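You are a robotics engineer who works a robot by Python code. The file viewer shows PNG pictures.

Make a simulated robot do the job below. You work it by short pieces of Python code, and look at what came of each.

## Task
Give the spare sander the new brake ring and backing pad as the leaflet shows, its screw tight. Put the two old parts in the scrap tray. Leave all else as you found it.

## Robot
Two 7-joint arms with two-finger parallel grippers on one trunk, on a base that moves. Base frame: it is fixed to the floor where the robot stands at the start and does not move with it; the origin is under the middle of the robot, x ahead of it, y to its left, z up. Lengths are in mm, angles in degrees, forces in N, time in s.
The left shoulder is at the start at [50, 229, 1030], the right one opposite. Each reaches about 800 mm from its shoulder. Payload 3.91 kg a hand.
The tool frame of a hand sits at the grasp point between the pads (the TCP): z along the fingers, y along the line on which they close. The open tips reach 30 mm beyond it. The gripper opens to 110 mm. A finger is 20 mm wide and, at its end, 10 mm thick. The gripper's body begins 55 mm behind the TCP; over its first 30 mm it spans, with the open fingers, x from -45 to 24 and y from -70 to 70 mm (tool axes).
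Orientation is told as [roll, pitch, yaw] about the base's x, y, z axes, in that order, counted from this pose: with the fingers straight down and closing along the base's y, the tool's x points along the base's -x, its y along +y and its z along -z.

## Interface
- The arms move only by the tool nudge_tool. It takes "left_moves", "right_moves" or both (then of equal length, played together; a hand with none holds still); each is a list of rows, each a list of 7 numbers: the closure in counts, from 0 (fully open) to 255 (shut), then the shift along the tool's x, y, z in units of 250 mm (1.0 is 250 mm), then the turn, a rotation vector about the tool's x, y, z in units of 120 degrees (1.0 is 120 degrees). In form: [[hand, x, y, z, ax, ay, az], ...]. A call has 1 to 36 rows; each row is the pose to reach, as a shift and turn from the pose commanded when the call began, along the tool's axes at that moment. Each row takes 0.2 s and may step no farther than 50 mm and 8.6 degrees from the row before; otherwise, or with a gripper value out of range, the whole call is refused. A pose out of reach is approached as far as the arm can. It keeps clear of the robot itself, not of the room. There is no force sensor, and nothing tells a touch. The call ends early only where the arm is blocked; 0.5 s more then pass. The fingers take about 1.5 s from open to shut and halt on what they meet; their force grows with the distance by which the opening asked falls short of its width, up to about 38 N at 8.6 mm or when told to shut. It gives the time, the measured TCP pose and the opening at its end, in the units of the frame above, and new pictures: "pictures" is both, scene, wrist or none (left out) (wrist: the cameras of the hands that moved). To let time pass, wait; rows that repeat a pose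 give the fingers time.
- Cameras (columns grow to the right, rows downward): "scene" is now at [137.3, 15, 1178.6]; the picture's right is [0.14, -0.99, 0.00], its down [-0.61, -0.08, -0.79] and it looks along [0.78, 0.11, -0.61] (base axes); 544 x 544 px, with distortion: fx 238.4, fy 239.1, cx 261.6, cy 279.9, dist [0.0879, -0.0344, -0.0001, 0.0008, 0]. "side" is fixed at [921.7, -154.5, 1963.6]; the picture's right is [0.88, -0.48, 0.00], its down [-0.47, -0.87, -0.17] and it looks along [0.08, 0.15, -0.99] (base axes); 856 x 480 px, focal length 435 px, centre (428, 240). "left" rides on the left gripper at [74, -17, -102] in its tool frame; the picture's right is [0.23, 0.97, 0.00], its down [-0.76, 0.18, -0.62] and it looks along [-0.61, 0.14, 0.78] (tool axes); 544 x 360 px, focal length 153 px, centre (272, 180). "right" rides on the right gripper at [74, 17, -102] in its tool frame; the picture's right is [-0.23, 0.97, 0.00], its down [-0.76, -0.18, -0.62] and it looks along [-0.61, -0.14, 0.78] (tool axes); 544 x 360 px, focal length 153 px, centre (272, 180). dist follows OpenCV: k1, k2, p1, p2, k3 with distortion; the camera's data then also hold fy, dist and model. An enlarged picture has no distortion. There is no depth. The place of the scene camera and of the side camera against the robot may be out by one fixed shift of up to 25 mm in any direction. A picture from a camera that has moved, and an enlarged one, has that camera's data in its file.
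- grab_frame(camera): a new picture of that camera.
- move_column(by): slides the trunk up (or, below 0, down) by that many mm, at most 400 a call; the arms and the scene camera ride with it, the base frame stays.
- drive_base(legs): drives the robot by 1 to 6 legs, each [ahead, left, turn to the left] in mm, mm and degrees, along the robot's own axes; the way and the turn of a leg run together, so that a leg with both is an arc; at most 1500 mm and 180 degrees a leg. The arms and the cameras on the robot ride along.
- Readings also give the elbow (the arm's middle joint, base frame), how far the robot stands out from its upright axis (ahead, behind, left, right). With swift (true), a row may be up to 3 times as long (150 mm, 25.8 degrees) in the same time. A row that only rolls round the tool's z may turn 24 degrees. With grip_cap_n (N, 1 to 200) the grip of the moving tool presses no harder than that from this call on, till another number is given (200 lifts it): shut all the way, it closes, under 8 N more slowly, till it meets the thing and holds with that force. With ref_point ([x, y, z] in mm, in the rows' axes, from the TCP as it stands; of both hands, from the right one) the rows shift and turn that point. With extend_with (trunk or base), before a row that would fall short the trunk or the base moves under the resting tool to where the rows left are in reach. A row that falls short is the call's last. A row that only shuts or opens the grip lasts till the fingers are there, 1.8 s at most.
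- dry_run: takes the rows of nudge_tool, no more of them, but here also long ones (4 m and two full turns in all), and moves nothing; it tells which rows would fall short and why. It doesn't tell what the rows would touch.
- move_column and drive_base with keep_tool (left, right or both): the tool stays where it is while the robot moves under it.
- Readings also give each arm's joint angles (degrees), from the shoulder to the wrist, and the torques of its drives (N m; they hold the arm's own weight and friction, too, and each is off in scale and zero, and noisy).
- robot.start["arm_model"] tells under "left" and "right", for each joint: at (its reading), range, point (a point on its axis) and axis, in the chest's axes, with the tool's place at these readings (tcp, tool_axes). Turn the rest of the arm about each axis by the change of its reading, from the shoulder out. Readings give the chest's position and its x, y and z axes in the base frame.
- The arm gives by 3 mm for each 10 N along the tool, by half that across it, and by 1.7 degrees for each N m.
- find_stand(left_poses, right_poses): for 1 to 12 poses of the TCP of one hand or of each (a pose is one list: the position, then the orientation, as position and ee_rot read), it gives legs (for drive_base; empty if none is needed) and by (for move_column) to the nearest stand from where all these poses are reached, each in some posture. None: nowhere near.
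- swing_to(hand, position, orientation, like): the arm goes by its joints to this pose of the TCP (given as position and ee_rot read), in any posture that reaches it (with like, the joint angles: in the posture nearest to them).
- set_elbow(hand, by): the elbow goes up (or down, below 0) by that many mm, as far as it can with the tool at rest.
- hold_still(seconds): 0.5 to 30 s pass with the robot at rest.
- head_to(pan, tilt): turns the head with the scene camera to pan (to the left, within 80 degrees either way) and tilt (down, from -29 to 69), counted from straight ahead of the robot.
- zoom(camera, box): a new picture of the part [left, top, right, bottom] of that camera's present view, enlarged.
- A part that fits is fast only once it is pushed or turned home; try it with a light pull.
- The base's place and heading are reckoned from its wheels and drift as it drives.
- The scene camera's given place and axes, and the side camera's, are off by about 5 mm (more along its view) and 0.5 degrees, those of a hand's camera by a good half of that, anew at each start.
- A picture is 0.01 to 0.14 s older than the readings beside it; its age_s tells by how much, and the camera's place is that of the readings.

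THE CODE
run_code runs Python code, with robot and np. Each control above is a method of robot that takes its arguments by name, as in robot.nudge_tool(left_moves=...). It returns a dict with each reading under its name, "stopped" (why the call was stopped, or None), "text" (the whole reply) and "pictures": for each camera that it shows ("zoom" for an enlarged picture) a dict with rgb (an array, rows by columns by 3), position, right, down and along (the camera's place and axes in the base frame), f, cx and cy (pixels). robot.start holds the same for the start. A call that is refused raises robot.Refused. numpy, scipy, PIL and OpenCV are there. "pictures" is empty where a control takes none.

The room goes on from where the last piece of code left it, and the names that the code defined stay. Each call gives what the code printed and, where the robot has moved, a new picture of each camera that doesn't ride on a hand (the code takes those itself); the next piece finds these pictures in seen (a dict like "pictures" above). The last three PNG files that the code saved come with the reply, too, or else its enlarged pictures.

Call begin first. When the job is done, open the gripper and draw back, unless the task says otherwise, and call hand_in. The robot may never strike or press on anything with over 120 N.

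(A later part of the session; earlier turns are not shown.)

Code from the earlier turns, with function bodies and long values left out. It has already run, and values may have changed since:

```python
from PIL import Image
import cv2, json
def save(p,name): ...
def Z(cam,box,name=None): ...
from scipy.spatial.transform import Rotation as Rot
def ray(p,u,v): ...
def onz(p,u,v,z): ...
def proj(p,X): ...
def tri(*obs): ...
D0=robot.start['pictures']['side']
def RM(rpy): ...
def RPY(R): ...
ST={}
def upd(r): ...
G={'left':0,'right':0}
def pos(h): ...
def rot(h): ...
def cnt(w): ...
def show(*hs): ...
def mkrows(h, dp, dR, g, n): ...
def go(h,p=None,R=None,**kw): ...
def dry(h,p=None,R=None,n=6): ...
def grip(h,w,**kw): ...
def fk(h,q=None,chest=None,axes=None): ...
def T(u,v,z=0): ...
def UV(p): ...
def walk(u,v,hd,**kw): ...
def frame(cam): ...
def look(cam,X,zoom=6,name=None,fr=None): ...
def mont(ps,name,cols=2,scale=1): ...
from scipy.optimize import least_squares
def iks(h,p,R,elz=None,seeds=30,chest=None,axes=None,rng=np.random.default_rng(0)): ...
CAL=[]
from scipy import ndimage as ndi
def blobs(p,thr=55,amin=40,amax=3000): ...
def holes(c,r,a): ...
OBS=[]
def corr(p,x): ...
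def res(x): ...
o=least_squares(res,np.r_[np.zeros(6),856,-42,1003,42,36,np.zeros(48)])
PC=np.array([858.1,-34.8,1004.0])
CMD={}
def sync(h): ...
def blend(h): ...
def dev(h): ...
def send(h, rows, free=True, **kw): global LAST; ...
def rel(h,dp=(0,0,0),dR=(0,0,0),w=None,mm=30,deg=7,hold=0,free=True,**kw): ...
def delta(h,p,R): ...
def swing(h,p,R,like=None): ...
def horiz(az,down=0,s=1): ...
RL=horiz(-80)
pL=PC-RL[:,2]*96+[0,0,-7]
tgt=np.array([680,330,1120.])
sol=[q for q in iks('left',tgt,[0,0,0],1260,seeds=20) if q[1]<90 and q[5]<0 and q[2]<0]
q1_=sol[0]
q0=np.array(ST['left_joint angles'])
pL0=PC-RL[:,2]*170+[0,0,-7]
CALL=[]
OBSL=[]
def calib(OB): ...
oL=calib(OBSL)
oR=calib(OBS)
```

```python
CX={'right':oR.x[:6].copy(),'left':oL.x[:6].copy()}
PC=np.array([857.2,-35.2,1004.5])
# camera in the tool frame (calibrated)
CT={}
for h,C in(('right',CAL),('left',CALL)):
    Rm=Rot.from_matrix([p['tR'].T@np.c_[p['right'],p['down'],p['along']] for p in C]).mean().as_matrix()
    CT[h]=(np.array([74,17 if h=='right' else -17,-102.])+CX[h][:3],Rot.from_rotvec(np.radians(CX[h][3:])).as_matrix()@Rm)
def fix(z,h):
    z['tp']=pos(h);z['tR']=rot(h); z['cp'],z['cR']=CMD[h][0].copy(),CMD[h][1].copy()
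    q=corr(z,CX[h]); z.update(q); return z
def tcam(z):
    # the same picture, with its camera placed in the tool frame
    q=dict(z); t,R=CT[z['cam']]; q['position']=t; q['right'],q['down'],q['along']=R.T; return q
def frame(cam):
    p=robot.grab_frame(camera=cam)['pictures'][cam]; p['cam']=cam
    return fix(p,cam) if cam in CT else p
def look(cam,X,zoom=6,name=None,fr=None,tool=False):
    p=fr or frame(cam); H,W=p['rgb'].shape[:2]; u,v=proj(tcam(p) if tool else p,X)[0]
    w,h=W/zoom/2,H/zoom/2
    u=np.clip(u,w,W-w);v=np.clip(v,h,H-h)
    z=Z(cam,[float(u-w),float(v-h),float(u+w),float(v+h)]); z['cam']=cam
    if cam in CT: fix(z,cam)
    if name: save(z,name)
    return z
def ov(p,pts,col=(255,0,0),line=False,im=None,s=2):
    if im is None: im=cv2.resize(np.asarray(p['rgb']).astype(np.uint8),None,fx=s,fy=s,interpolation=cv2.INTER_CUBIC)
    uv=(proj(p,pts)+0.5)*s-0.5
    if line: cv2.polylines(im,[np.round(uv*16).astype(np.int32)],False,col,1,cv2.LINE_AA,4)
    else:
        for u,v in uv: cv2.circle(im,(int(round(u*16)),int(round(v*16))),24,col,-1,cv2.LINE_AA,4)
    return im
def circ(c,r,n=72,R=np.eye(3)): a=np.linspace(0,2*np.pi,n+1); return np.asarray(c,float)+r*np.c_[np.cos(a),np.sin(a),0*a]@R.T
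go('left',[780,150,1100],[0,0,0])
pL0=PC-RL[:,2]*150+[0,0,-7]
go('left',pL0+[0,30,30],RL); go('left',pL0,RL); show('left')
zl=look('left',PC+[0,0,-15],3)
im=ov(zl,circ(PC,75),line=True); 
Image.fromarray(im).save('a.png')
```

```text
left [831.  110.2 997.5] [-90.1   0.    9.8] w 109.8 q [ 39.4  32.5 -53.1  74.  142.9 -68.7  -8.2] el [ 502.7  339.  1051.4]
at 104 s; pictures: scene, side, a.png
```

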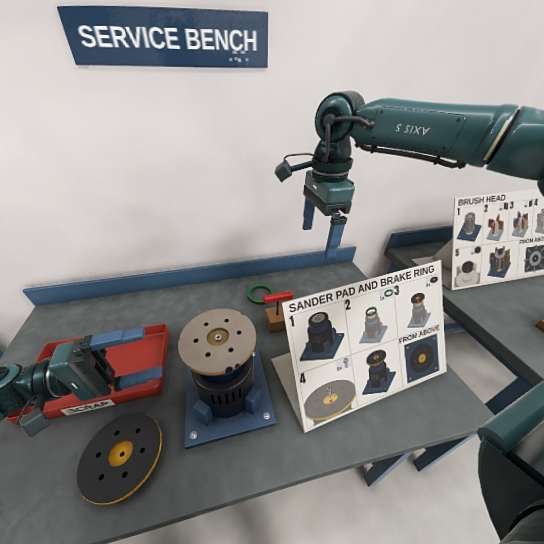

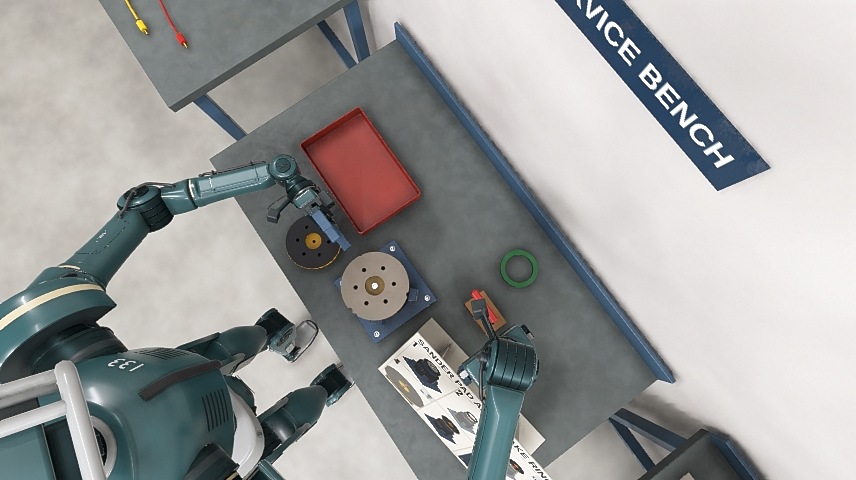

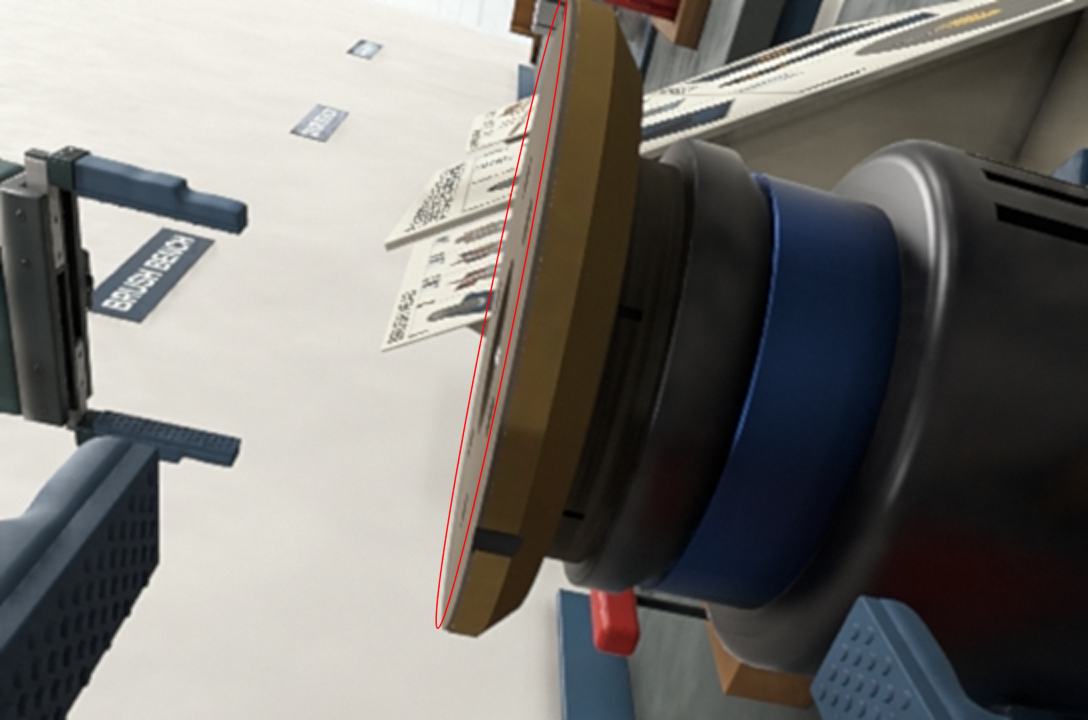

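```python
PC[2]=1003.6
im=None
for r_,dz,col in [(75,0,(255,0,0)),(75,-10,(0,255,0)),(66,-19,(0,255,255)),(51,-33,(255,255,0)),(56,-33,(255,0,255))]:
    im=ov(zl,circ(PC+[0,0,dz],r_),col,True,im)
Image.fromarray(im).save('a.png')
```

```text
at 104 s; pictures: a.png
```

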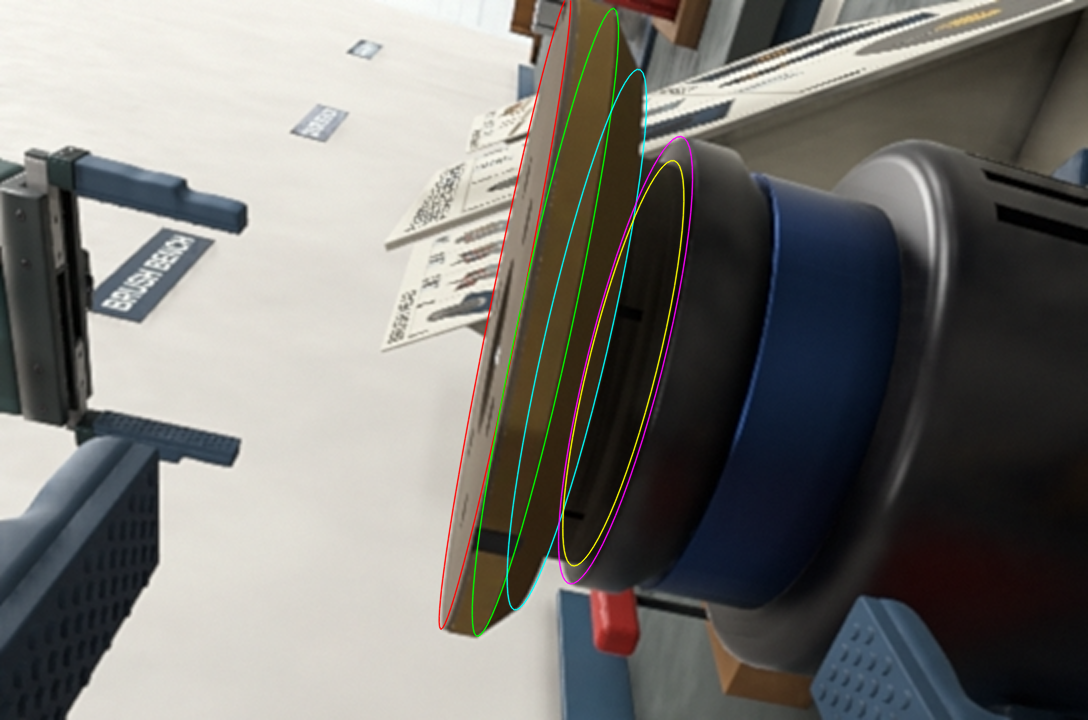

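```python
OFF=np.array([8,7,3.])
LA=onz(D0,417,333,1045.5)+OFF; LB=onz(D0,546,476,1045.5)+OFF; LB=LA+(LB-LA)/np.linalg.norm(LB-LA)*450; print(LA,LB)
def segd(a,b,c,d):
    s=np.linspace(0,1,60)[:,None]; P=a+(b-a)*s;Q=c+(d-c)*s
    return np.linalg.norm(P[:,None]-Q[None],axis=2).min()
def clear(h,q=None):
    P,_=fk(h,q); return [round(segd(P[i],P[j],LA,LB)) for i,j in((1,3),(3,5),(5,7))]
KEY=np.array([1051,-200,908.])+OFF
go('right',[KEY[0],KEY[1],1100],[0,0,-83]); show('right'); print(clear('right'))
go('right',[KEY[0],KEY[1],1000],[0,0,-83]); show('right'); print(clear('right'))
k1=look('right',KEY-[0,0,40],2.5,'a.png')
k1s=look('scene',KEY-[0,0,30],5,'b.png')
```

```text
[ 892.  -169.3 1048.5] [1003.2 -605.4 1048.5]
right [1060.3 -193.8 1098.5] [ -0.2   0.1 -82.9] w 110.1 q [ 102.2   38.  -106.1   63.2  -77.5   87.   -54.9] el [ 822.4 -379.3 1301.3]
[277, 246, 165]
right [1061.9 -193.2  998.9] [ -0.1   0.  -82.9] w 110.1 q [  93.2   37.  -109.4   62.   -79.3   76.   -55.2] el [ 831.1 -372.8 1258.5]
[237, 176, 158]
at 106 s; pictures: scene, side, a.png, b.png
```

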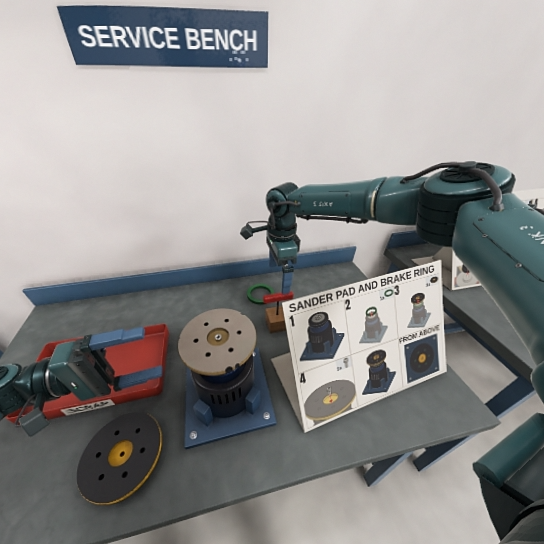

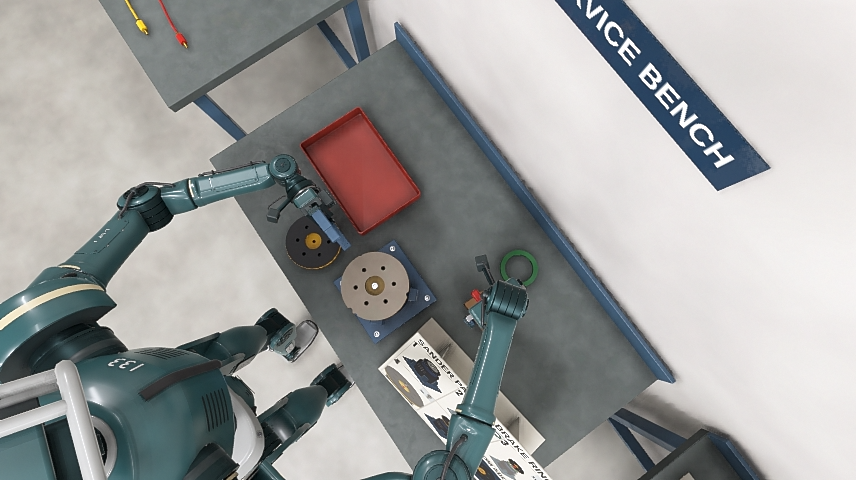

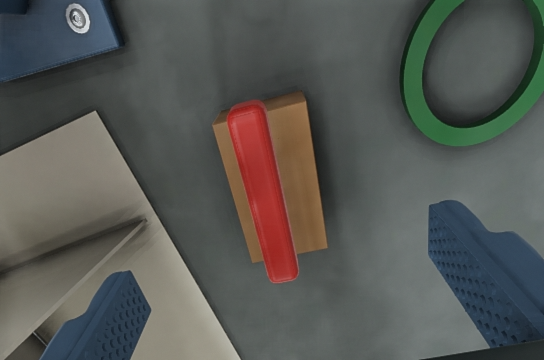

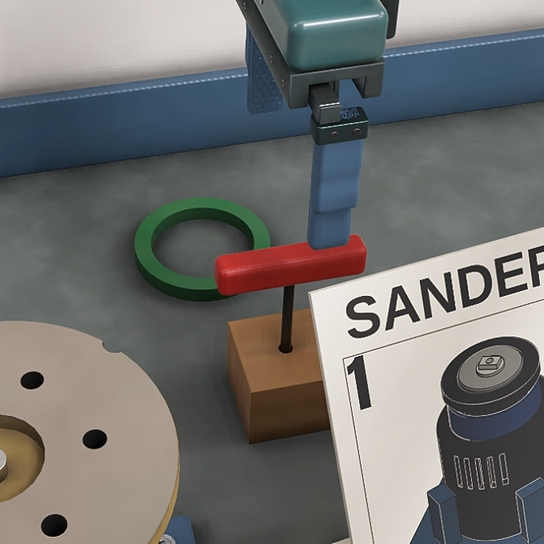

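```python
KV=[k1]
for p,yaw in [([1075,-193,985],-173),([1061,-193,985],-218),([1061,-193,985],-263),([1061,-193,985],-30)]:
    go('right',p,[0,0,yaw]); KV.append(look('right',KEY-[0,0,35],3)); print(clear('right'))
show('right')
mont(KV[1:],'a.png',scale=1.5)
```

```text
[229, 170, 172]
[241, 172, 158]
[243, 172, 158]
[133, 73, 159]
right [1060.1 -193.1  984.3] [ 0.1  0.2 26.8] w 110.1 q [  51.5   14.    -9.    60.6 -163.1  111.1  172.8] el [ 790.4 -283.1 1083.8]
at 117 s; pictures: scene, side, a.png
```

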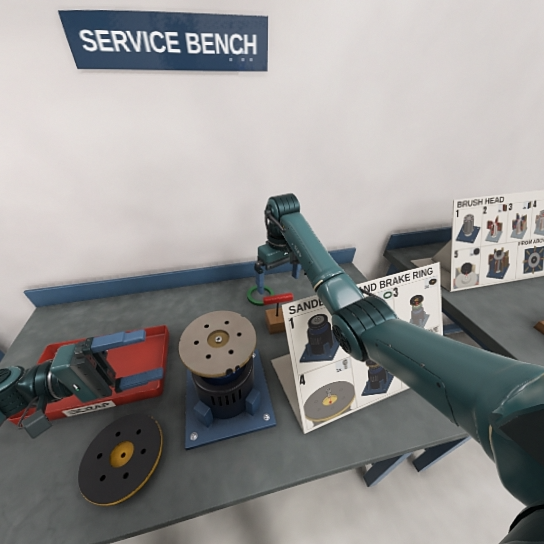

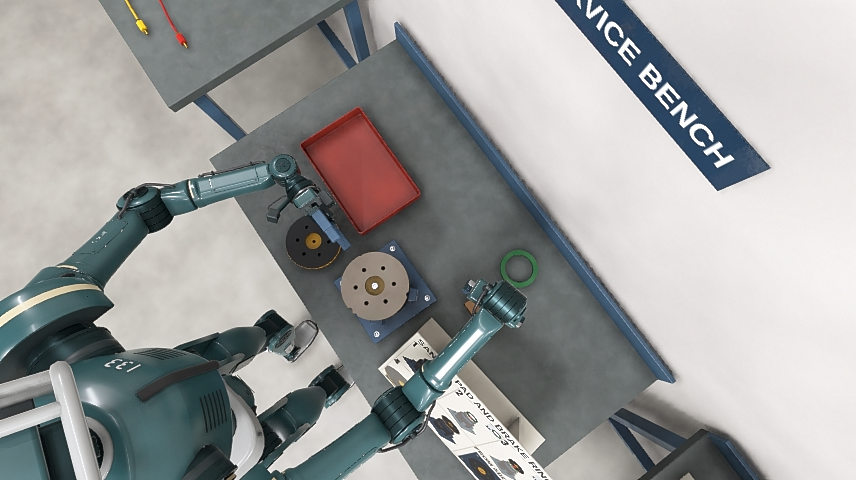

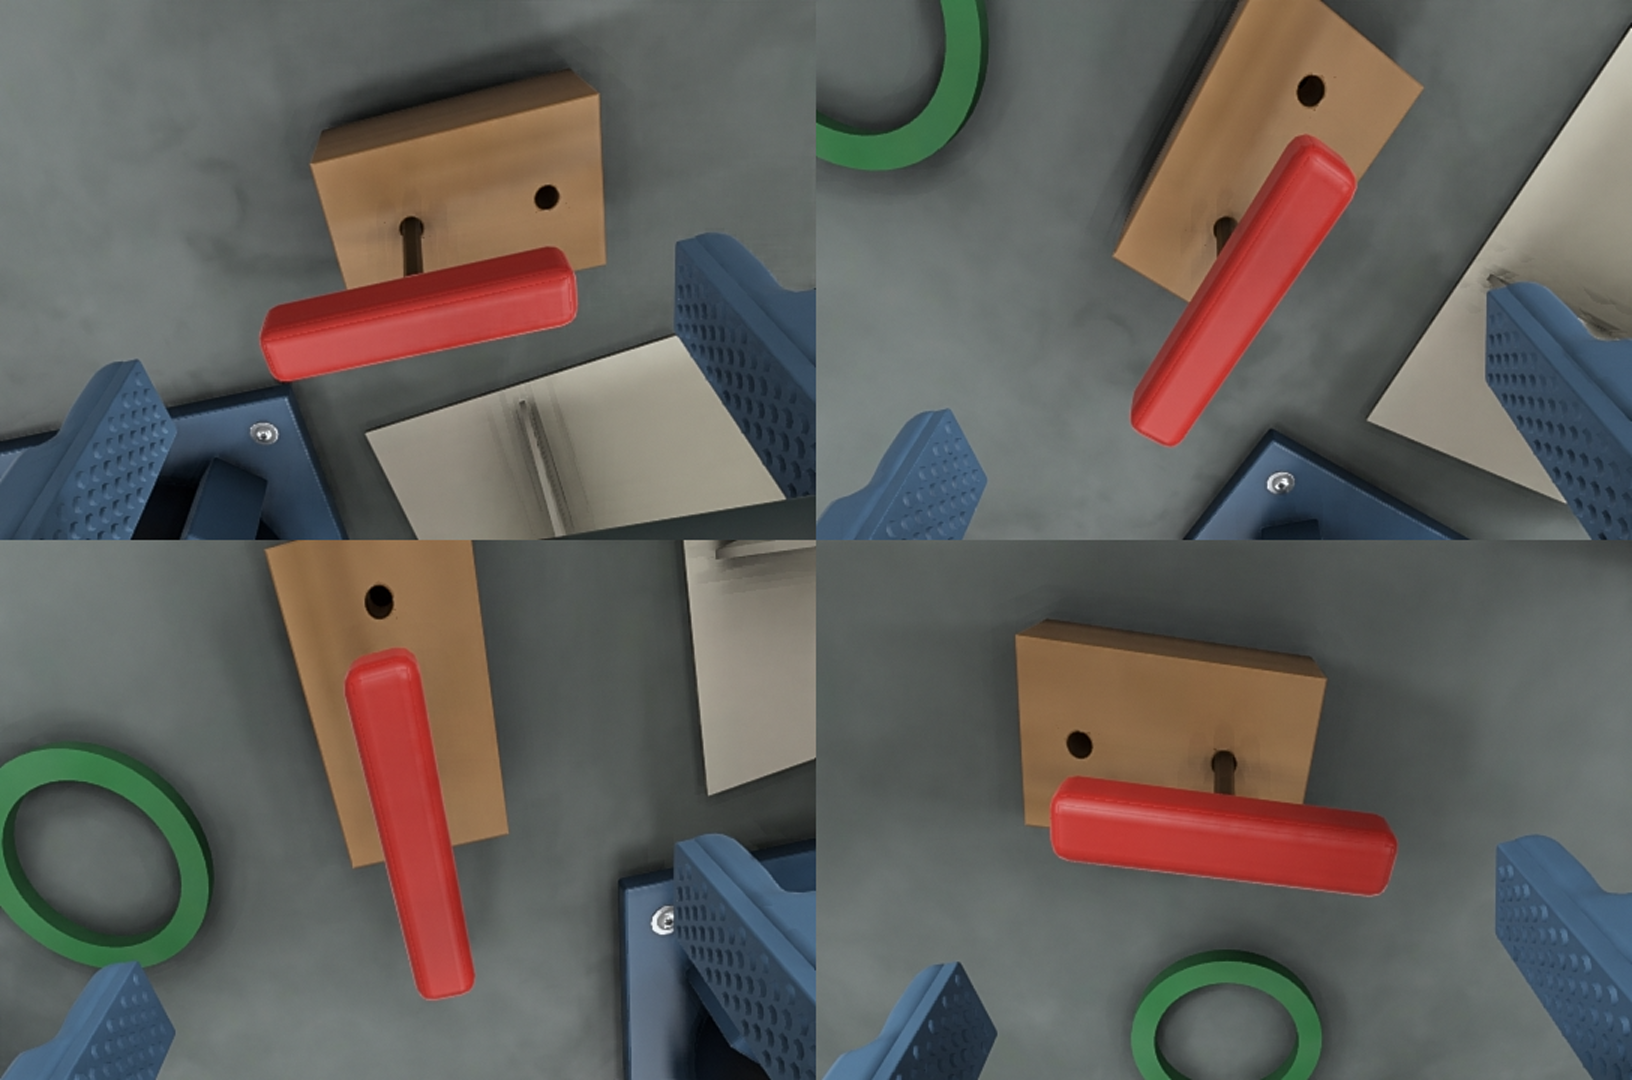

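```python
print(LAST['text']); print([k for k in LAST if k not in robot.start])
sync('right')
rel('right',[0,0,50],[0,0,0]); show('right')
rel('right',[0,0,0],[0,0,70]); show('right'); print(clear('right'))
r=upd(robot.set_elbow(hand='right',by=150)); show('right'); print(clear('right'))
print(r['text'])
```

```text
t: 116.9
left_position: [831.2, 111.1, 999.7]
left_ee_rot: [-90.0, -0.1, 9.9]
left_gripper_width: 109.8
left_joint angles: [38.7, 31.8, -52.3, 73.0, 142.0, -69.4, -8.6]
left_joint torques: [12.17, 2.5, 5.48, 3.79, 0.85, -0.13, -0.07]
left_elbow: [507.3, 340.2, 1053.7]
right_position: [1060.1, -193.1, 984.3]
right_ee_rot: [0.1, 0.2, 26.8]
right_gripper_width: 110.1
right_joint angles: [51.5, 14.0, -9.0, 60.6, -163.1, 111.1, 172.8]
right_joint torques: [15.63, 2.37, 1.36, 5.76, 0.06, -0.11, -0.04]
right_elbow: [790.4, -283.1, 1083.8]
right hand out of reach, approached as far as the arm can: row 11 (row 11: joint 5, 7 at its end (1 is at the shoulder); short by 1.0 mm and 3.0 degrees)
right joints allow a turn about the tool's z of: [0.0, -360.0]
trunk travel left (down, up): [-478.0, 25.0]
robot x, y, heading: [410.4, -92.7, 19.0]
stands out: [632.0, 295.0, 453.0, 374.0]
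chest position: [410.2, -93.4, 1257.9]
chest axes: [[0.947, 0.3211, 0.0], [-0.3211, 0.947, 0.0002], [0.0, -0.0002, 1.0]]
head pan, tilt: [-25.0, 40.0]
['right hand out of reach, approached as far as the arm can', "right joints allow a turn about the tool's z of"]
right [1064.4 -194.2 1019. ] [-0.1  0.1 26.9] w 110.1 q [  54.8   14.6   -9.3   61.5 -162.4  115.1  173. ] el [ 796.6 -281.6 1101.4]
right [1061.4 -193.8 1020.3] [-0.3 -0.1 96.9] w 110.1 q [  62.8   30.7  -43.2   62.6 -126.3  104.3  119.1] el [ 816.5 -352.  1144.9]
[155, 122, 159]
right [1061.3 -193.9 1020.3] [-0.2  0.  96.9] w 110.1 q [ 100.5   35.4 -120.7   62.8  -70.6   72.5  124.1] el [ 832.4 -367.3 1292. ]
[267, 201, 159]
t: 122.3
left_position: [831.2, 111.2, 1000.0]
left_ee_rot: [-90.0, -0.1, 9.9]
left_gripper_width: 109.8
left_joint angles: [38.7, 32.0, -52.1, 73.6, 141.8, -69.2, -8.1]
left_joint torques: [12.01, 2.57, 5.43, 3.66, 0.86, -0.2, -0.12]
left_elbow: [504.1, 339.0, 1050.6]
right_position: [1061.3, -193.9, 1020.3]
right_ee_rot: [-0.2, 0.0, 96.9]
right_gripper_width: 110.1
right_joint angles: [100.5, 35.4, -120.7, 62.8, -70.6, 72.5, 124.1]
right_joint torques: [14.88, -0.75, 5.52, -1.98, -0.09, -0.02, -0.03]
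right_elbow: [832.4, -367.3, 1292.0]
trunk travel left (down, up): [-478.0, 25.0]
robot x, y, heading: [410.4, -92.7, 19.0]
stands out: [656.0, 295.0, 454.0, 464.0]
chest position: [410.5, -93.8, 1254.9]
chest axes: [[0.947, 0.3212, 0.0], [-0.3212, 0.947, 0.0001], [0.0, -0.0001, 1.0]]
head pan, tilt: [-25.0, 40.0]
at 122 s; pictures: scene, side
```

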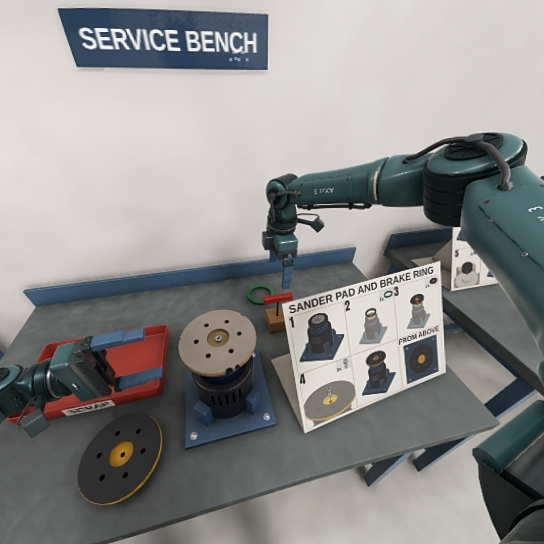

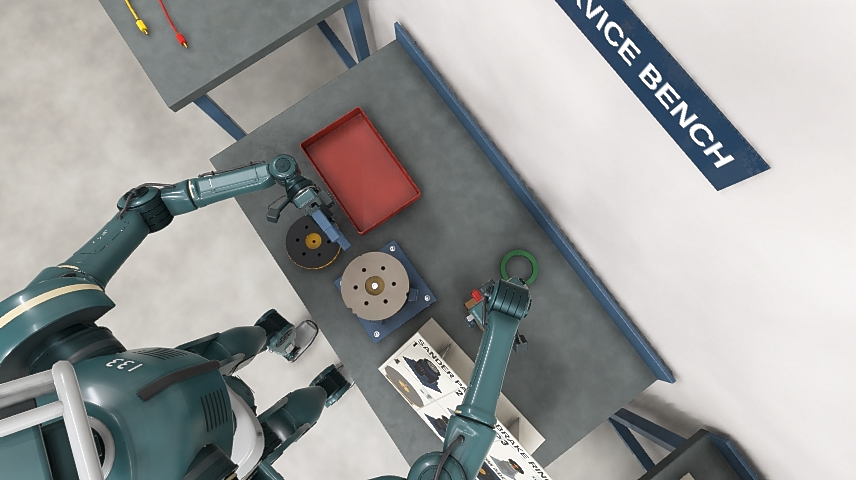

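```python
def send(h,rows,free=True,**kw):
    global LAST
    R=[[G[h]]+[float(x) for x in np.asarray(a)/250]+[float(x) for x in np.asarray(b)/120] for a,b in rows]
    r=upd(robot.nudge_tool(**{h+'_moves':R},**kw)); LAST=r
    extra=[l for l in r['text'].split('\n') if ('short' in l or 'block' in l or 'out of reach' in l)]
    if r.get('stopped') or extra:
        sync(h); raise RuntimeError('move ended early: '+' | '.join(extra))
    c=CMD[h]; a,b=rows[-1]; c[0]=c[0]+c[1]@np.asarray(a,float); c[1]=c[1]@Rot.from_rotvec(np.radians(b)).as_matrix()
    if free: blend(h)
    return r
J7S={'right':1,'left':-1}
def go(h,p=None,R=None,**kw):
    dp,dR=delta(h,p,R)
    az=CMD[h][1][:,2]@dR; j=ST[h+'_joint angles'][6]+J7S[h]*az
    if abs(j)>168 and abs(az)>20:
        ax=dR/np.linalg.norm(dR); alt=dR-360*ax; j2=ST[h+'_joint angles'][6]+J7S[h]*(CMD[h][1][:,2]@alt)
        if abs(j2)<168 and abs(ax@CMD[h][1][:,2])>0.99:
            rel(h,[0,0,0],CMD[h][1][:,2]*(CMD[h][1][:,2]@alt),deg=20); return go(h,p,R,**kw)
        raise RuntimeError(f'joint 7 would go to {j:.0f}')
    return rel(h,dp,dR,**kw)
sync('right')
H1,e1=tri((KV[1],411/1.5,229/1.5),(KV[4],408/1.5,223/1.5),(KV[2],409/1.5,229/1.5)); H2,e2=tri((KV[1],546/1.5,197/1.5),(KV[2],494/1.5,90/1.5),(KV[3],379/1.5,61/1.5),(KV[4],263/1.5,204/1.5))
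print(H1,e1,H2,e2)
def redmask(p):
    a=np.asarray(p['rgb']).astype(float); m=(a[...,0]>1.9*a[...,1])&(a[...,0]>70)&(a[...,2]>0.75*a[...,1])
    L,n=ndi.label(m); k=np.argmax(ndi.sum(m,L,range(1,n+1)))+1; return L==k
DIRS=np.c_[np.cos(np.linspace(0,2*np.pi,48,endpoint=False)),np.sin(np.linspace(0,2*np.pi,48,endpoint=False))]
SUP=[(np.argwhere(redmask(p))[:,::-1]@DIRS.T).max(0)+0.5 for p in KV]
sph=np.array([[np.cos(a)*np.cos(b),np.sin(a)*np.cos(b),np.sin(b)] for a in np.linspace(0,2*np.pi,24,endpoint=False) for b in np.linspace(-1.57,1.57,13)])
def boxpts(x):
    R=Rot.from_euler('xyz',x[3:6],degrees=True).as_matrix(); hw=x[6:9]/2-x[9]
    c=np.array([[i,j,k] for i in(-1,1) for j in(-1,1) for k in(-1,1)])*hw
    return x[:3]+(c[:,None]+sph[None]*x[9]).reshape(-1,3)@R.T
def res(x):
    P=boxpts(x); out=[]
    for k,(p,s) in enumerate(zip(KV,SUP)):
        n=x[10+3*k:13+3*k]; out+=[((proj(p,P+n)@DIRS.T).max(0)-s)/1.5,n/0.7]
    return np.concatenate(out)
oK=least_squares(res,np.r_[1060,-193,900,0,0,7,17,90,18,3,np.zeros(15)]); print(oK.x[:10].round(2).tolist(),oK.cost,oK.x[10:])
```

```text
[1057.2 -193.8  832.6] [0.9, 0.6, 0.9] [1062.7 -243.1  832.4] [0.9, 0.9, 0.9, 0.3]
[1057.04, -193.57, 903.88, 0.27, -0.18, 6.48, 17.41, 89.28, 21.34, 4.65] 8.972765026977857 [-0.7  0.3 -0.2 -0.2 -0.7  0.2  0.9 -0.1  0.3 -0.1  0.6 -0.1  0.1 -0.1 -0.2]
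at 122 s; pictures: none, as the robot has not moved
```

```python
KEY=oK.x[:3].copy(); KYAW=-83.5
go('right',[KEY[0],KEY[1],985],[0,0,KYAW],w=50)
go('right',[KEY[0],KEY[1],945],[0,0,KYAW]); go('right',[KEY[0],KEY[1],913],[0,0,KYAW],mm=12)
show('right'); print(clear('right'),dev('right'))
z=look('right',[0,0,15],2.5,tool=True)
s_=(np.argwhere(redmask(z))[:,::-1]@DIRS.T).max(0)+0.5
def fitkey(z,x0):
    s_=(np.argwhere(redmask(z))[:,::-1]@DIRS.T).max(0)+0.5; t=tcam(z)
    o=least_squares(lambda x:np.r_[(proj(t,boxpts(np.r_[x[:3],0,0,90+x[3],oK.x[6:10]]))@DIRS.T).max(0)-s_],x0,loss='soft_l1'); return o.x,o.cost
print(fitkey(z,[0,0,9,0]))
mont([z,look('scene',KEY,6)],'a.png')
```

```text
right [1057.4 -195.6  913. ] [ -0.1   0.1 -83.4] w 50.1 q [  82.3   33.7 -109.5   55.4  -81.3   67.   -56.9] el [ 834.2 -356.7 1218.1]
[198, 111, 154] (array([ 0.3, -1.5,  0. ]), array([0.1, 0.1, 0.1]))
(array([ 1.7, -1.7, 14.1,  0.1]), np.float64(19.147741470378296))
at 130 s; pictures: scene, side, a.png
```

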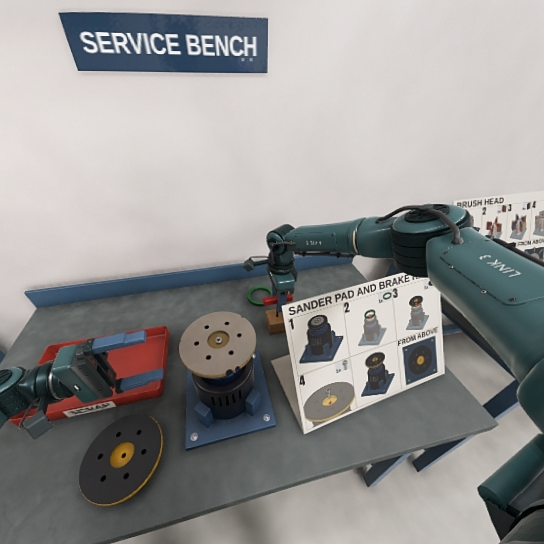

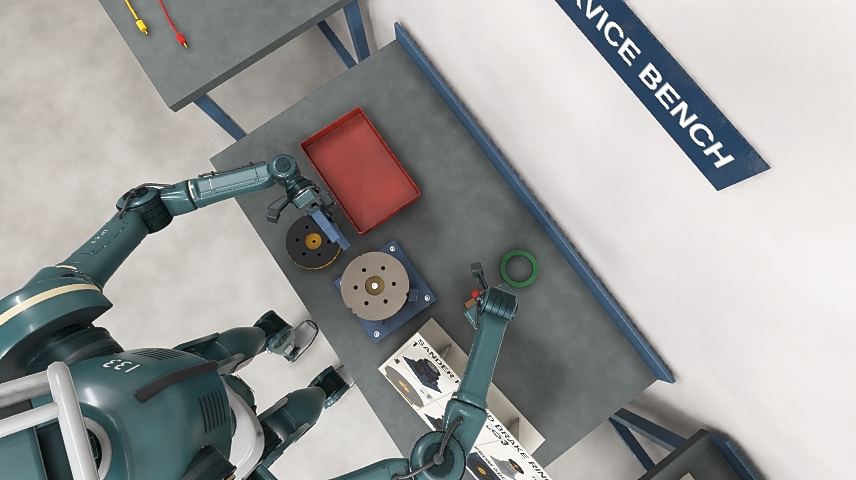

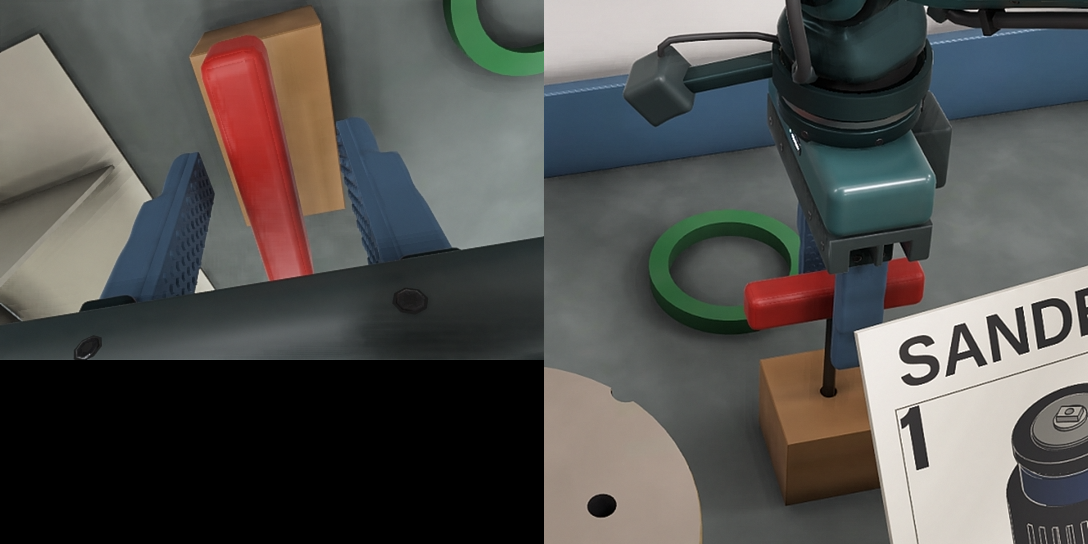

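```python
def fitkey(z,zz):
    s_=(np.argwhere(redmask(z))[:,::-1]@DIRS.T).max(0)+0.5; t=tcam(z); k=DIRS[:,1]<0.05
    o=least_squares(lambda x:np.r_[((proj(t,boxpts(np.r_[x[:2],x[3],0,0,90+x[2],oK.x[6:10]]))@DIRS.T).max(0)-s_)[k],(x[3]-zz)*3],[0,0,0,zz],loss='soft_l1'); return o.x,o.cost
x,c=fitkey(z,9.1); print(x,c)
d=np.clip(x[:2],-1.5,1.5)*0.7; rel('right',CMD['right'][1]@np.r_[d,0])
z=look('right',[0,0,15],2.5,tool=True); print(fitkey(z,9.1))
print('w',grip('right',0)); z2=look('right',[0,0,15],2.5,tool=True); print(fitkey(z2,9.1),dev('right'))
KPICK=(CMD['right'][0].copy(),CMD['right'][1].copy())
rel('right',[0,0,20],mm=6); s1=look('scene',KEY-[0,0,30],6)
rel('right',[0,0,60],mm=12); s2=look('scene',KEY,6); show('right')
mont([z,z2,s1,s2],'a.png')
```

```text
[ 2.5 -1.3  0.6  9.1] 0.6645940209596624
(array([ 0.9, -0.7,  0.6,  9.1]), np.float64(0.709600899929189))
w 17.1
(array([ 0.8, -2.2,  3.5,  9.2]), np.float64(5.944296092652712)) (array([ 0.2, -0.1,  1.1]), array([-0. ,  0.1,  0.1]))
right [1057.7 -195.3  993.4] [ -0.1   0.  -83.5] w 17.1 q [  91.    37.9 -108.    63.2  -81.2   75.   -53.8] el [ 831.7 -377.4 1257.1]
at 134 s; pictures: scene, side, a.png
```

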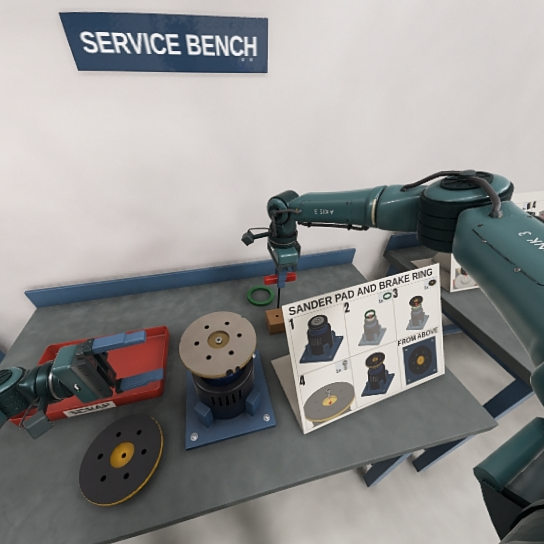

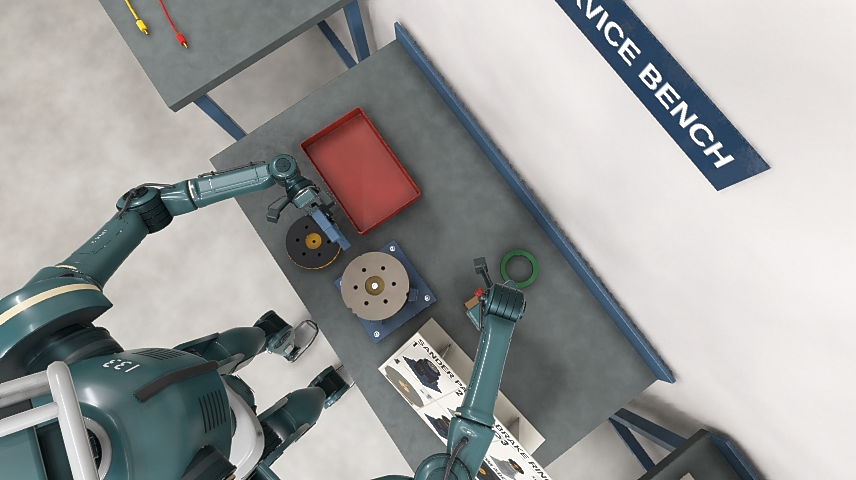

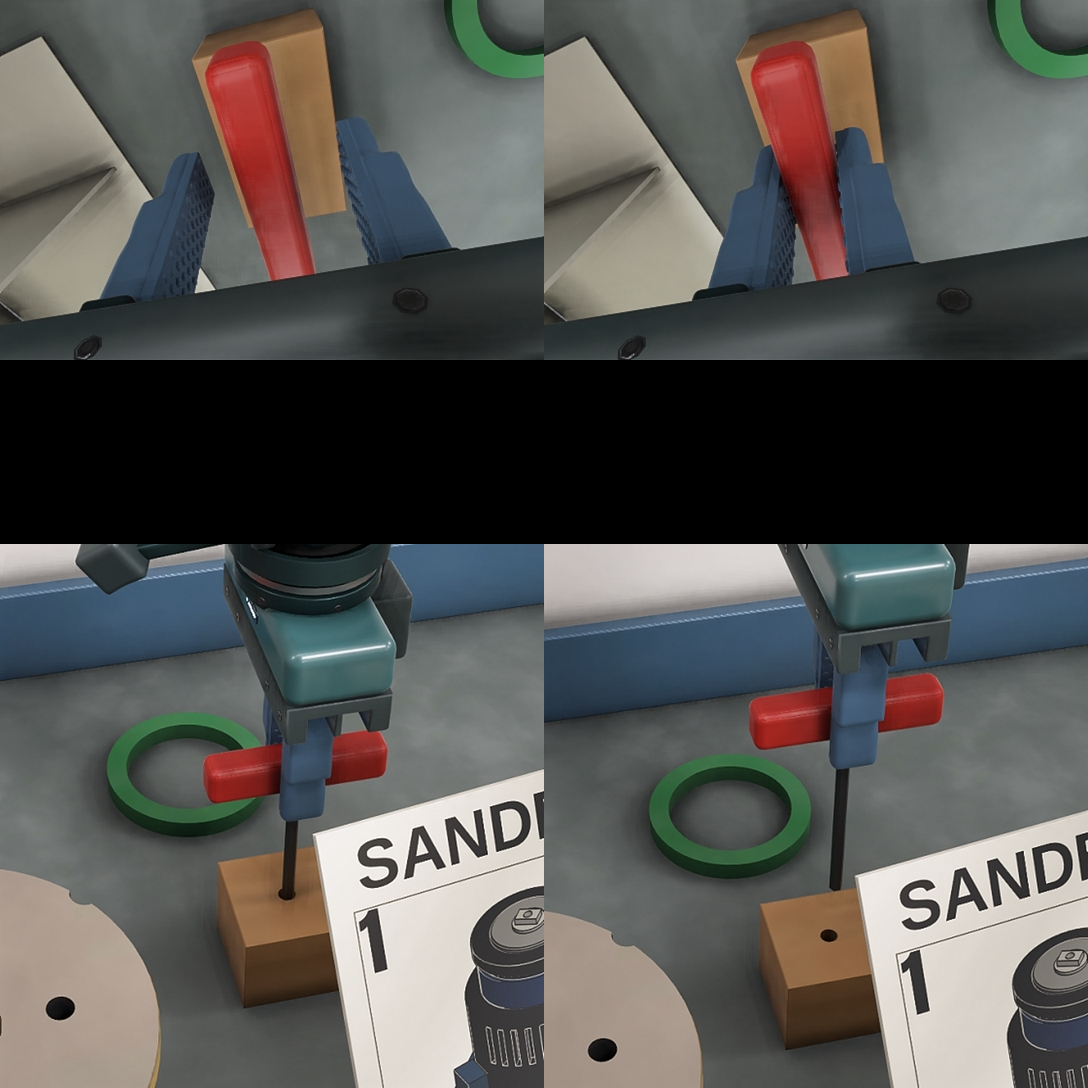

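```python
go('right',[1057,-195,1215]); go('right',[900,-80,1200],[0,0,-83.5])
dL=RL[:,2]
go('left',PC-dL*118+[0,0,-9.5],RL,w=30); 
go('left',PC-dL*90+[0,0,-9.5],RL,mm=8); show('left'); print(dev('left'))
zl=look('left',[0,0,50],2.5,tool=True)
im=None
for r_,dz,col in [(75,0,(255,0,0)),(65.5,-19,(0,255,255))]:
    im=ov(zl,circ(PC+[0,0,dz],r_),col,True,im)
Image.fromarray(im).save('a.png')
s1=look('scene',PC,4,'b.png')
```

```text
left [841.6  53.9 993.4] [-89.9  -0.2   9.9] w 30.4 q [ 38.6  26.1 -54.7  74.  138.9 -63.1  -7.6] el [ 523.7  314.6 1043.3]
(array([ 0. ,  0.4, -0.6]), array([ 0.1, -0.2, -0.1]))
at 140 s; pictures: scene, side, a.png, b.png
```

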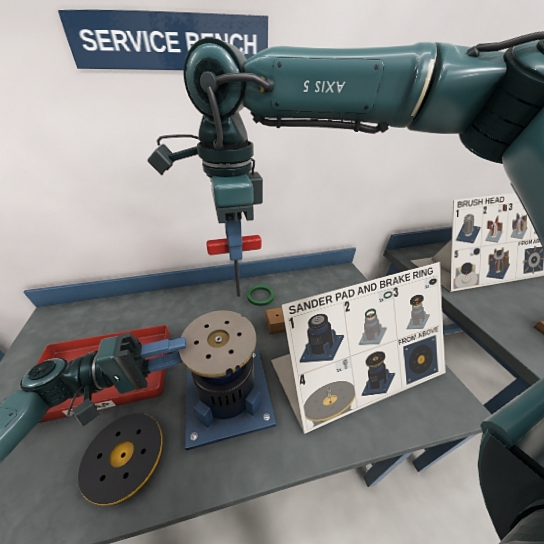

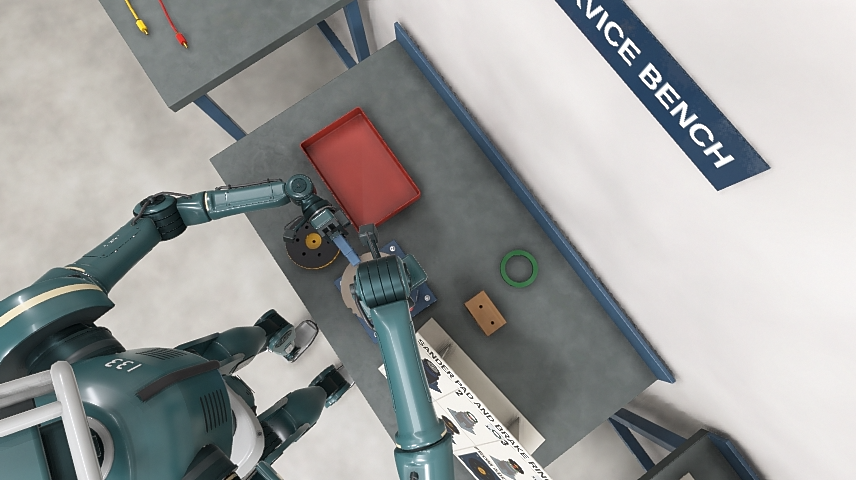

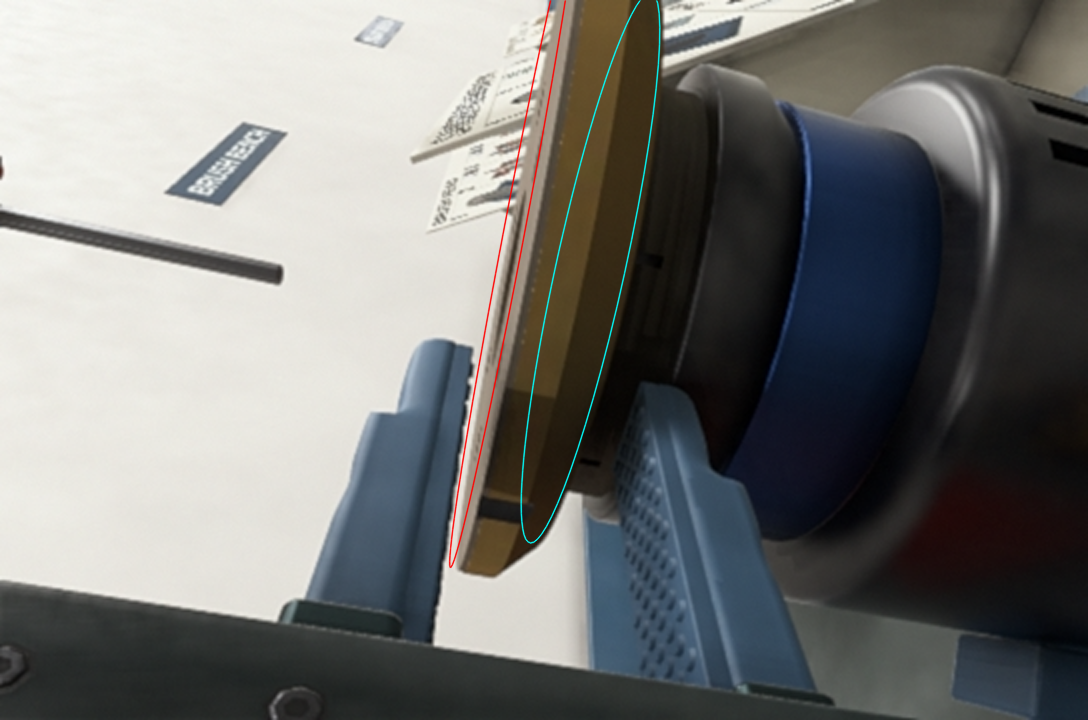

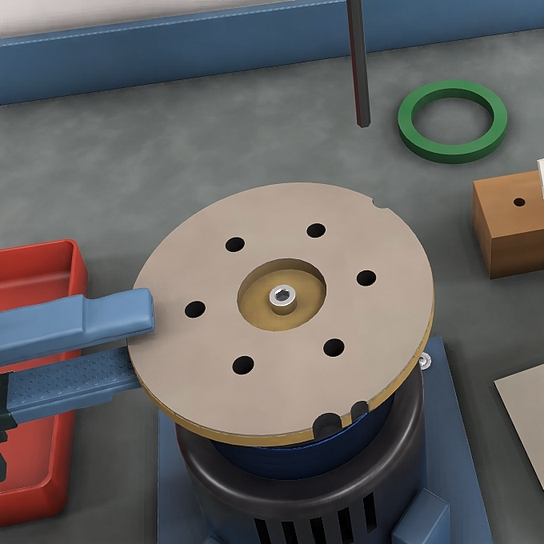

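```python
go('right',[PC[0],PC[1],1165],[0,0,-83.5]); go('right',[PC[0]+0.5,PC[1],1142],[0,0,-83.5],mm=8); show('right')
def turn(h,a,dz=0,deg=20,free=True,ref=(0,0,0),hold=0):
    # a: degrees about the tool's z (clockwise seen from above when pointing down); dz along the tool's z
    n=max(1,int(np.ceil(abs(a)/deg))); ref=np.asarray(ref,float); rows=[]
    for j in range(n):
        b=np.array([0,0,a*(j+1)/n]); rows.append((ref-Rot.from_rotvec(np.radians(b)).apply(ref)+[0,0,dz*(j+1)/n],b))
    rows+=[rows[-1]]*hold
    return send(h,rows,free)
def both(X,zs=4.5,zl=6):
    a=look('scene',X,zs); b=look('left',X,zl)
    for p in(a,b): p['rp'],p['rR']=CMD['right'][0].copy(),CMD['right'][1].copy()
    return a,b
TV=[both(PC+[0,0,12])]
for a in(90,80,-260,-50):
    turn('right',a); TV.append(both(PC+[0,0,12])); print(RPY(CMD['right'][1]),dev('right'),ST['right_joint angles'],ST['chest position'])
mont([t[1] for t in TV],'a.png',cols=3); mont([t[0] for t in TV],'b.png',cols=3)
```

```text
right [ 856.7  -35.  1141.3] [ -0.1   0.  -83.4] w 17.1 q [ 111.6   28.2 -103.6   99.8  -71.7   84.    -9.6] el [ 825.  -332.3 1358.8]
[  -0.    -0.  -173.5] (array([0.7, 1.5, 0.1]), array([ 0.3,  0. , -0.2])) [119.0, 26.0, -113.3, 99.7, -65.4, 76.9, 77.8] [411.0, -93.5, 1259.5]
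[  0.   -0.  106.5] (array([1. , 0.9, 0.3]), array([0. , 0.1, 0. ])) [128.2, 21.3, -125.4, 99.4, -55.6, 68.6, 152.4] [410.3, -94.5, 1257.2]
[ 0.  -0.   6.4] (array([ 0.7,  0.3, -1.1]), array([ 0.1, -0.2, -0.3])) [105.9, 29.2, -96.7, 99.6, -76.2, 88.7, -97.9] [410.4, -94.5, 1257.1]
[ 0.1 -0.  56.4] (array([0.2, 0.9, 0.9]), array([ 0.1,  0.1, -0. ])) [103.7, 29.3, -93.4, 99.3, -77.6, 91.2, -147.8] [410.5, -93.6, 1257.6]
at 150 s; pictures: scene, side, a.png, b.png
```

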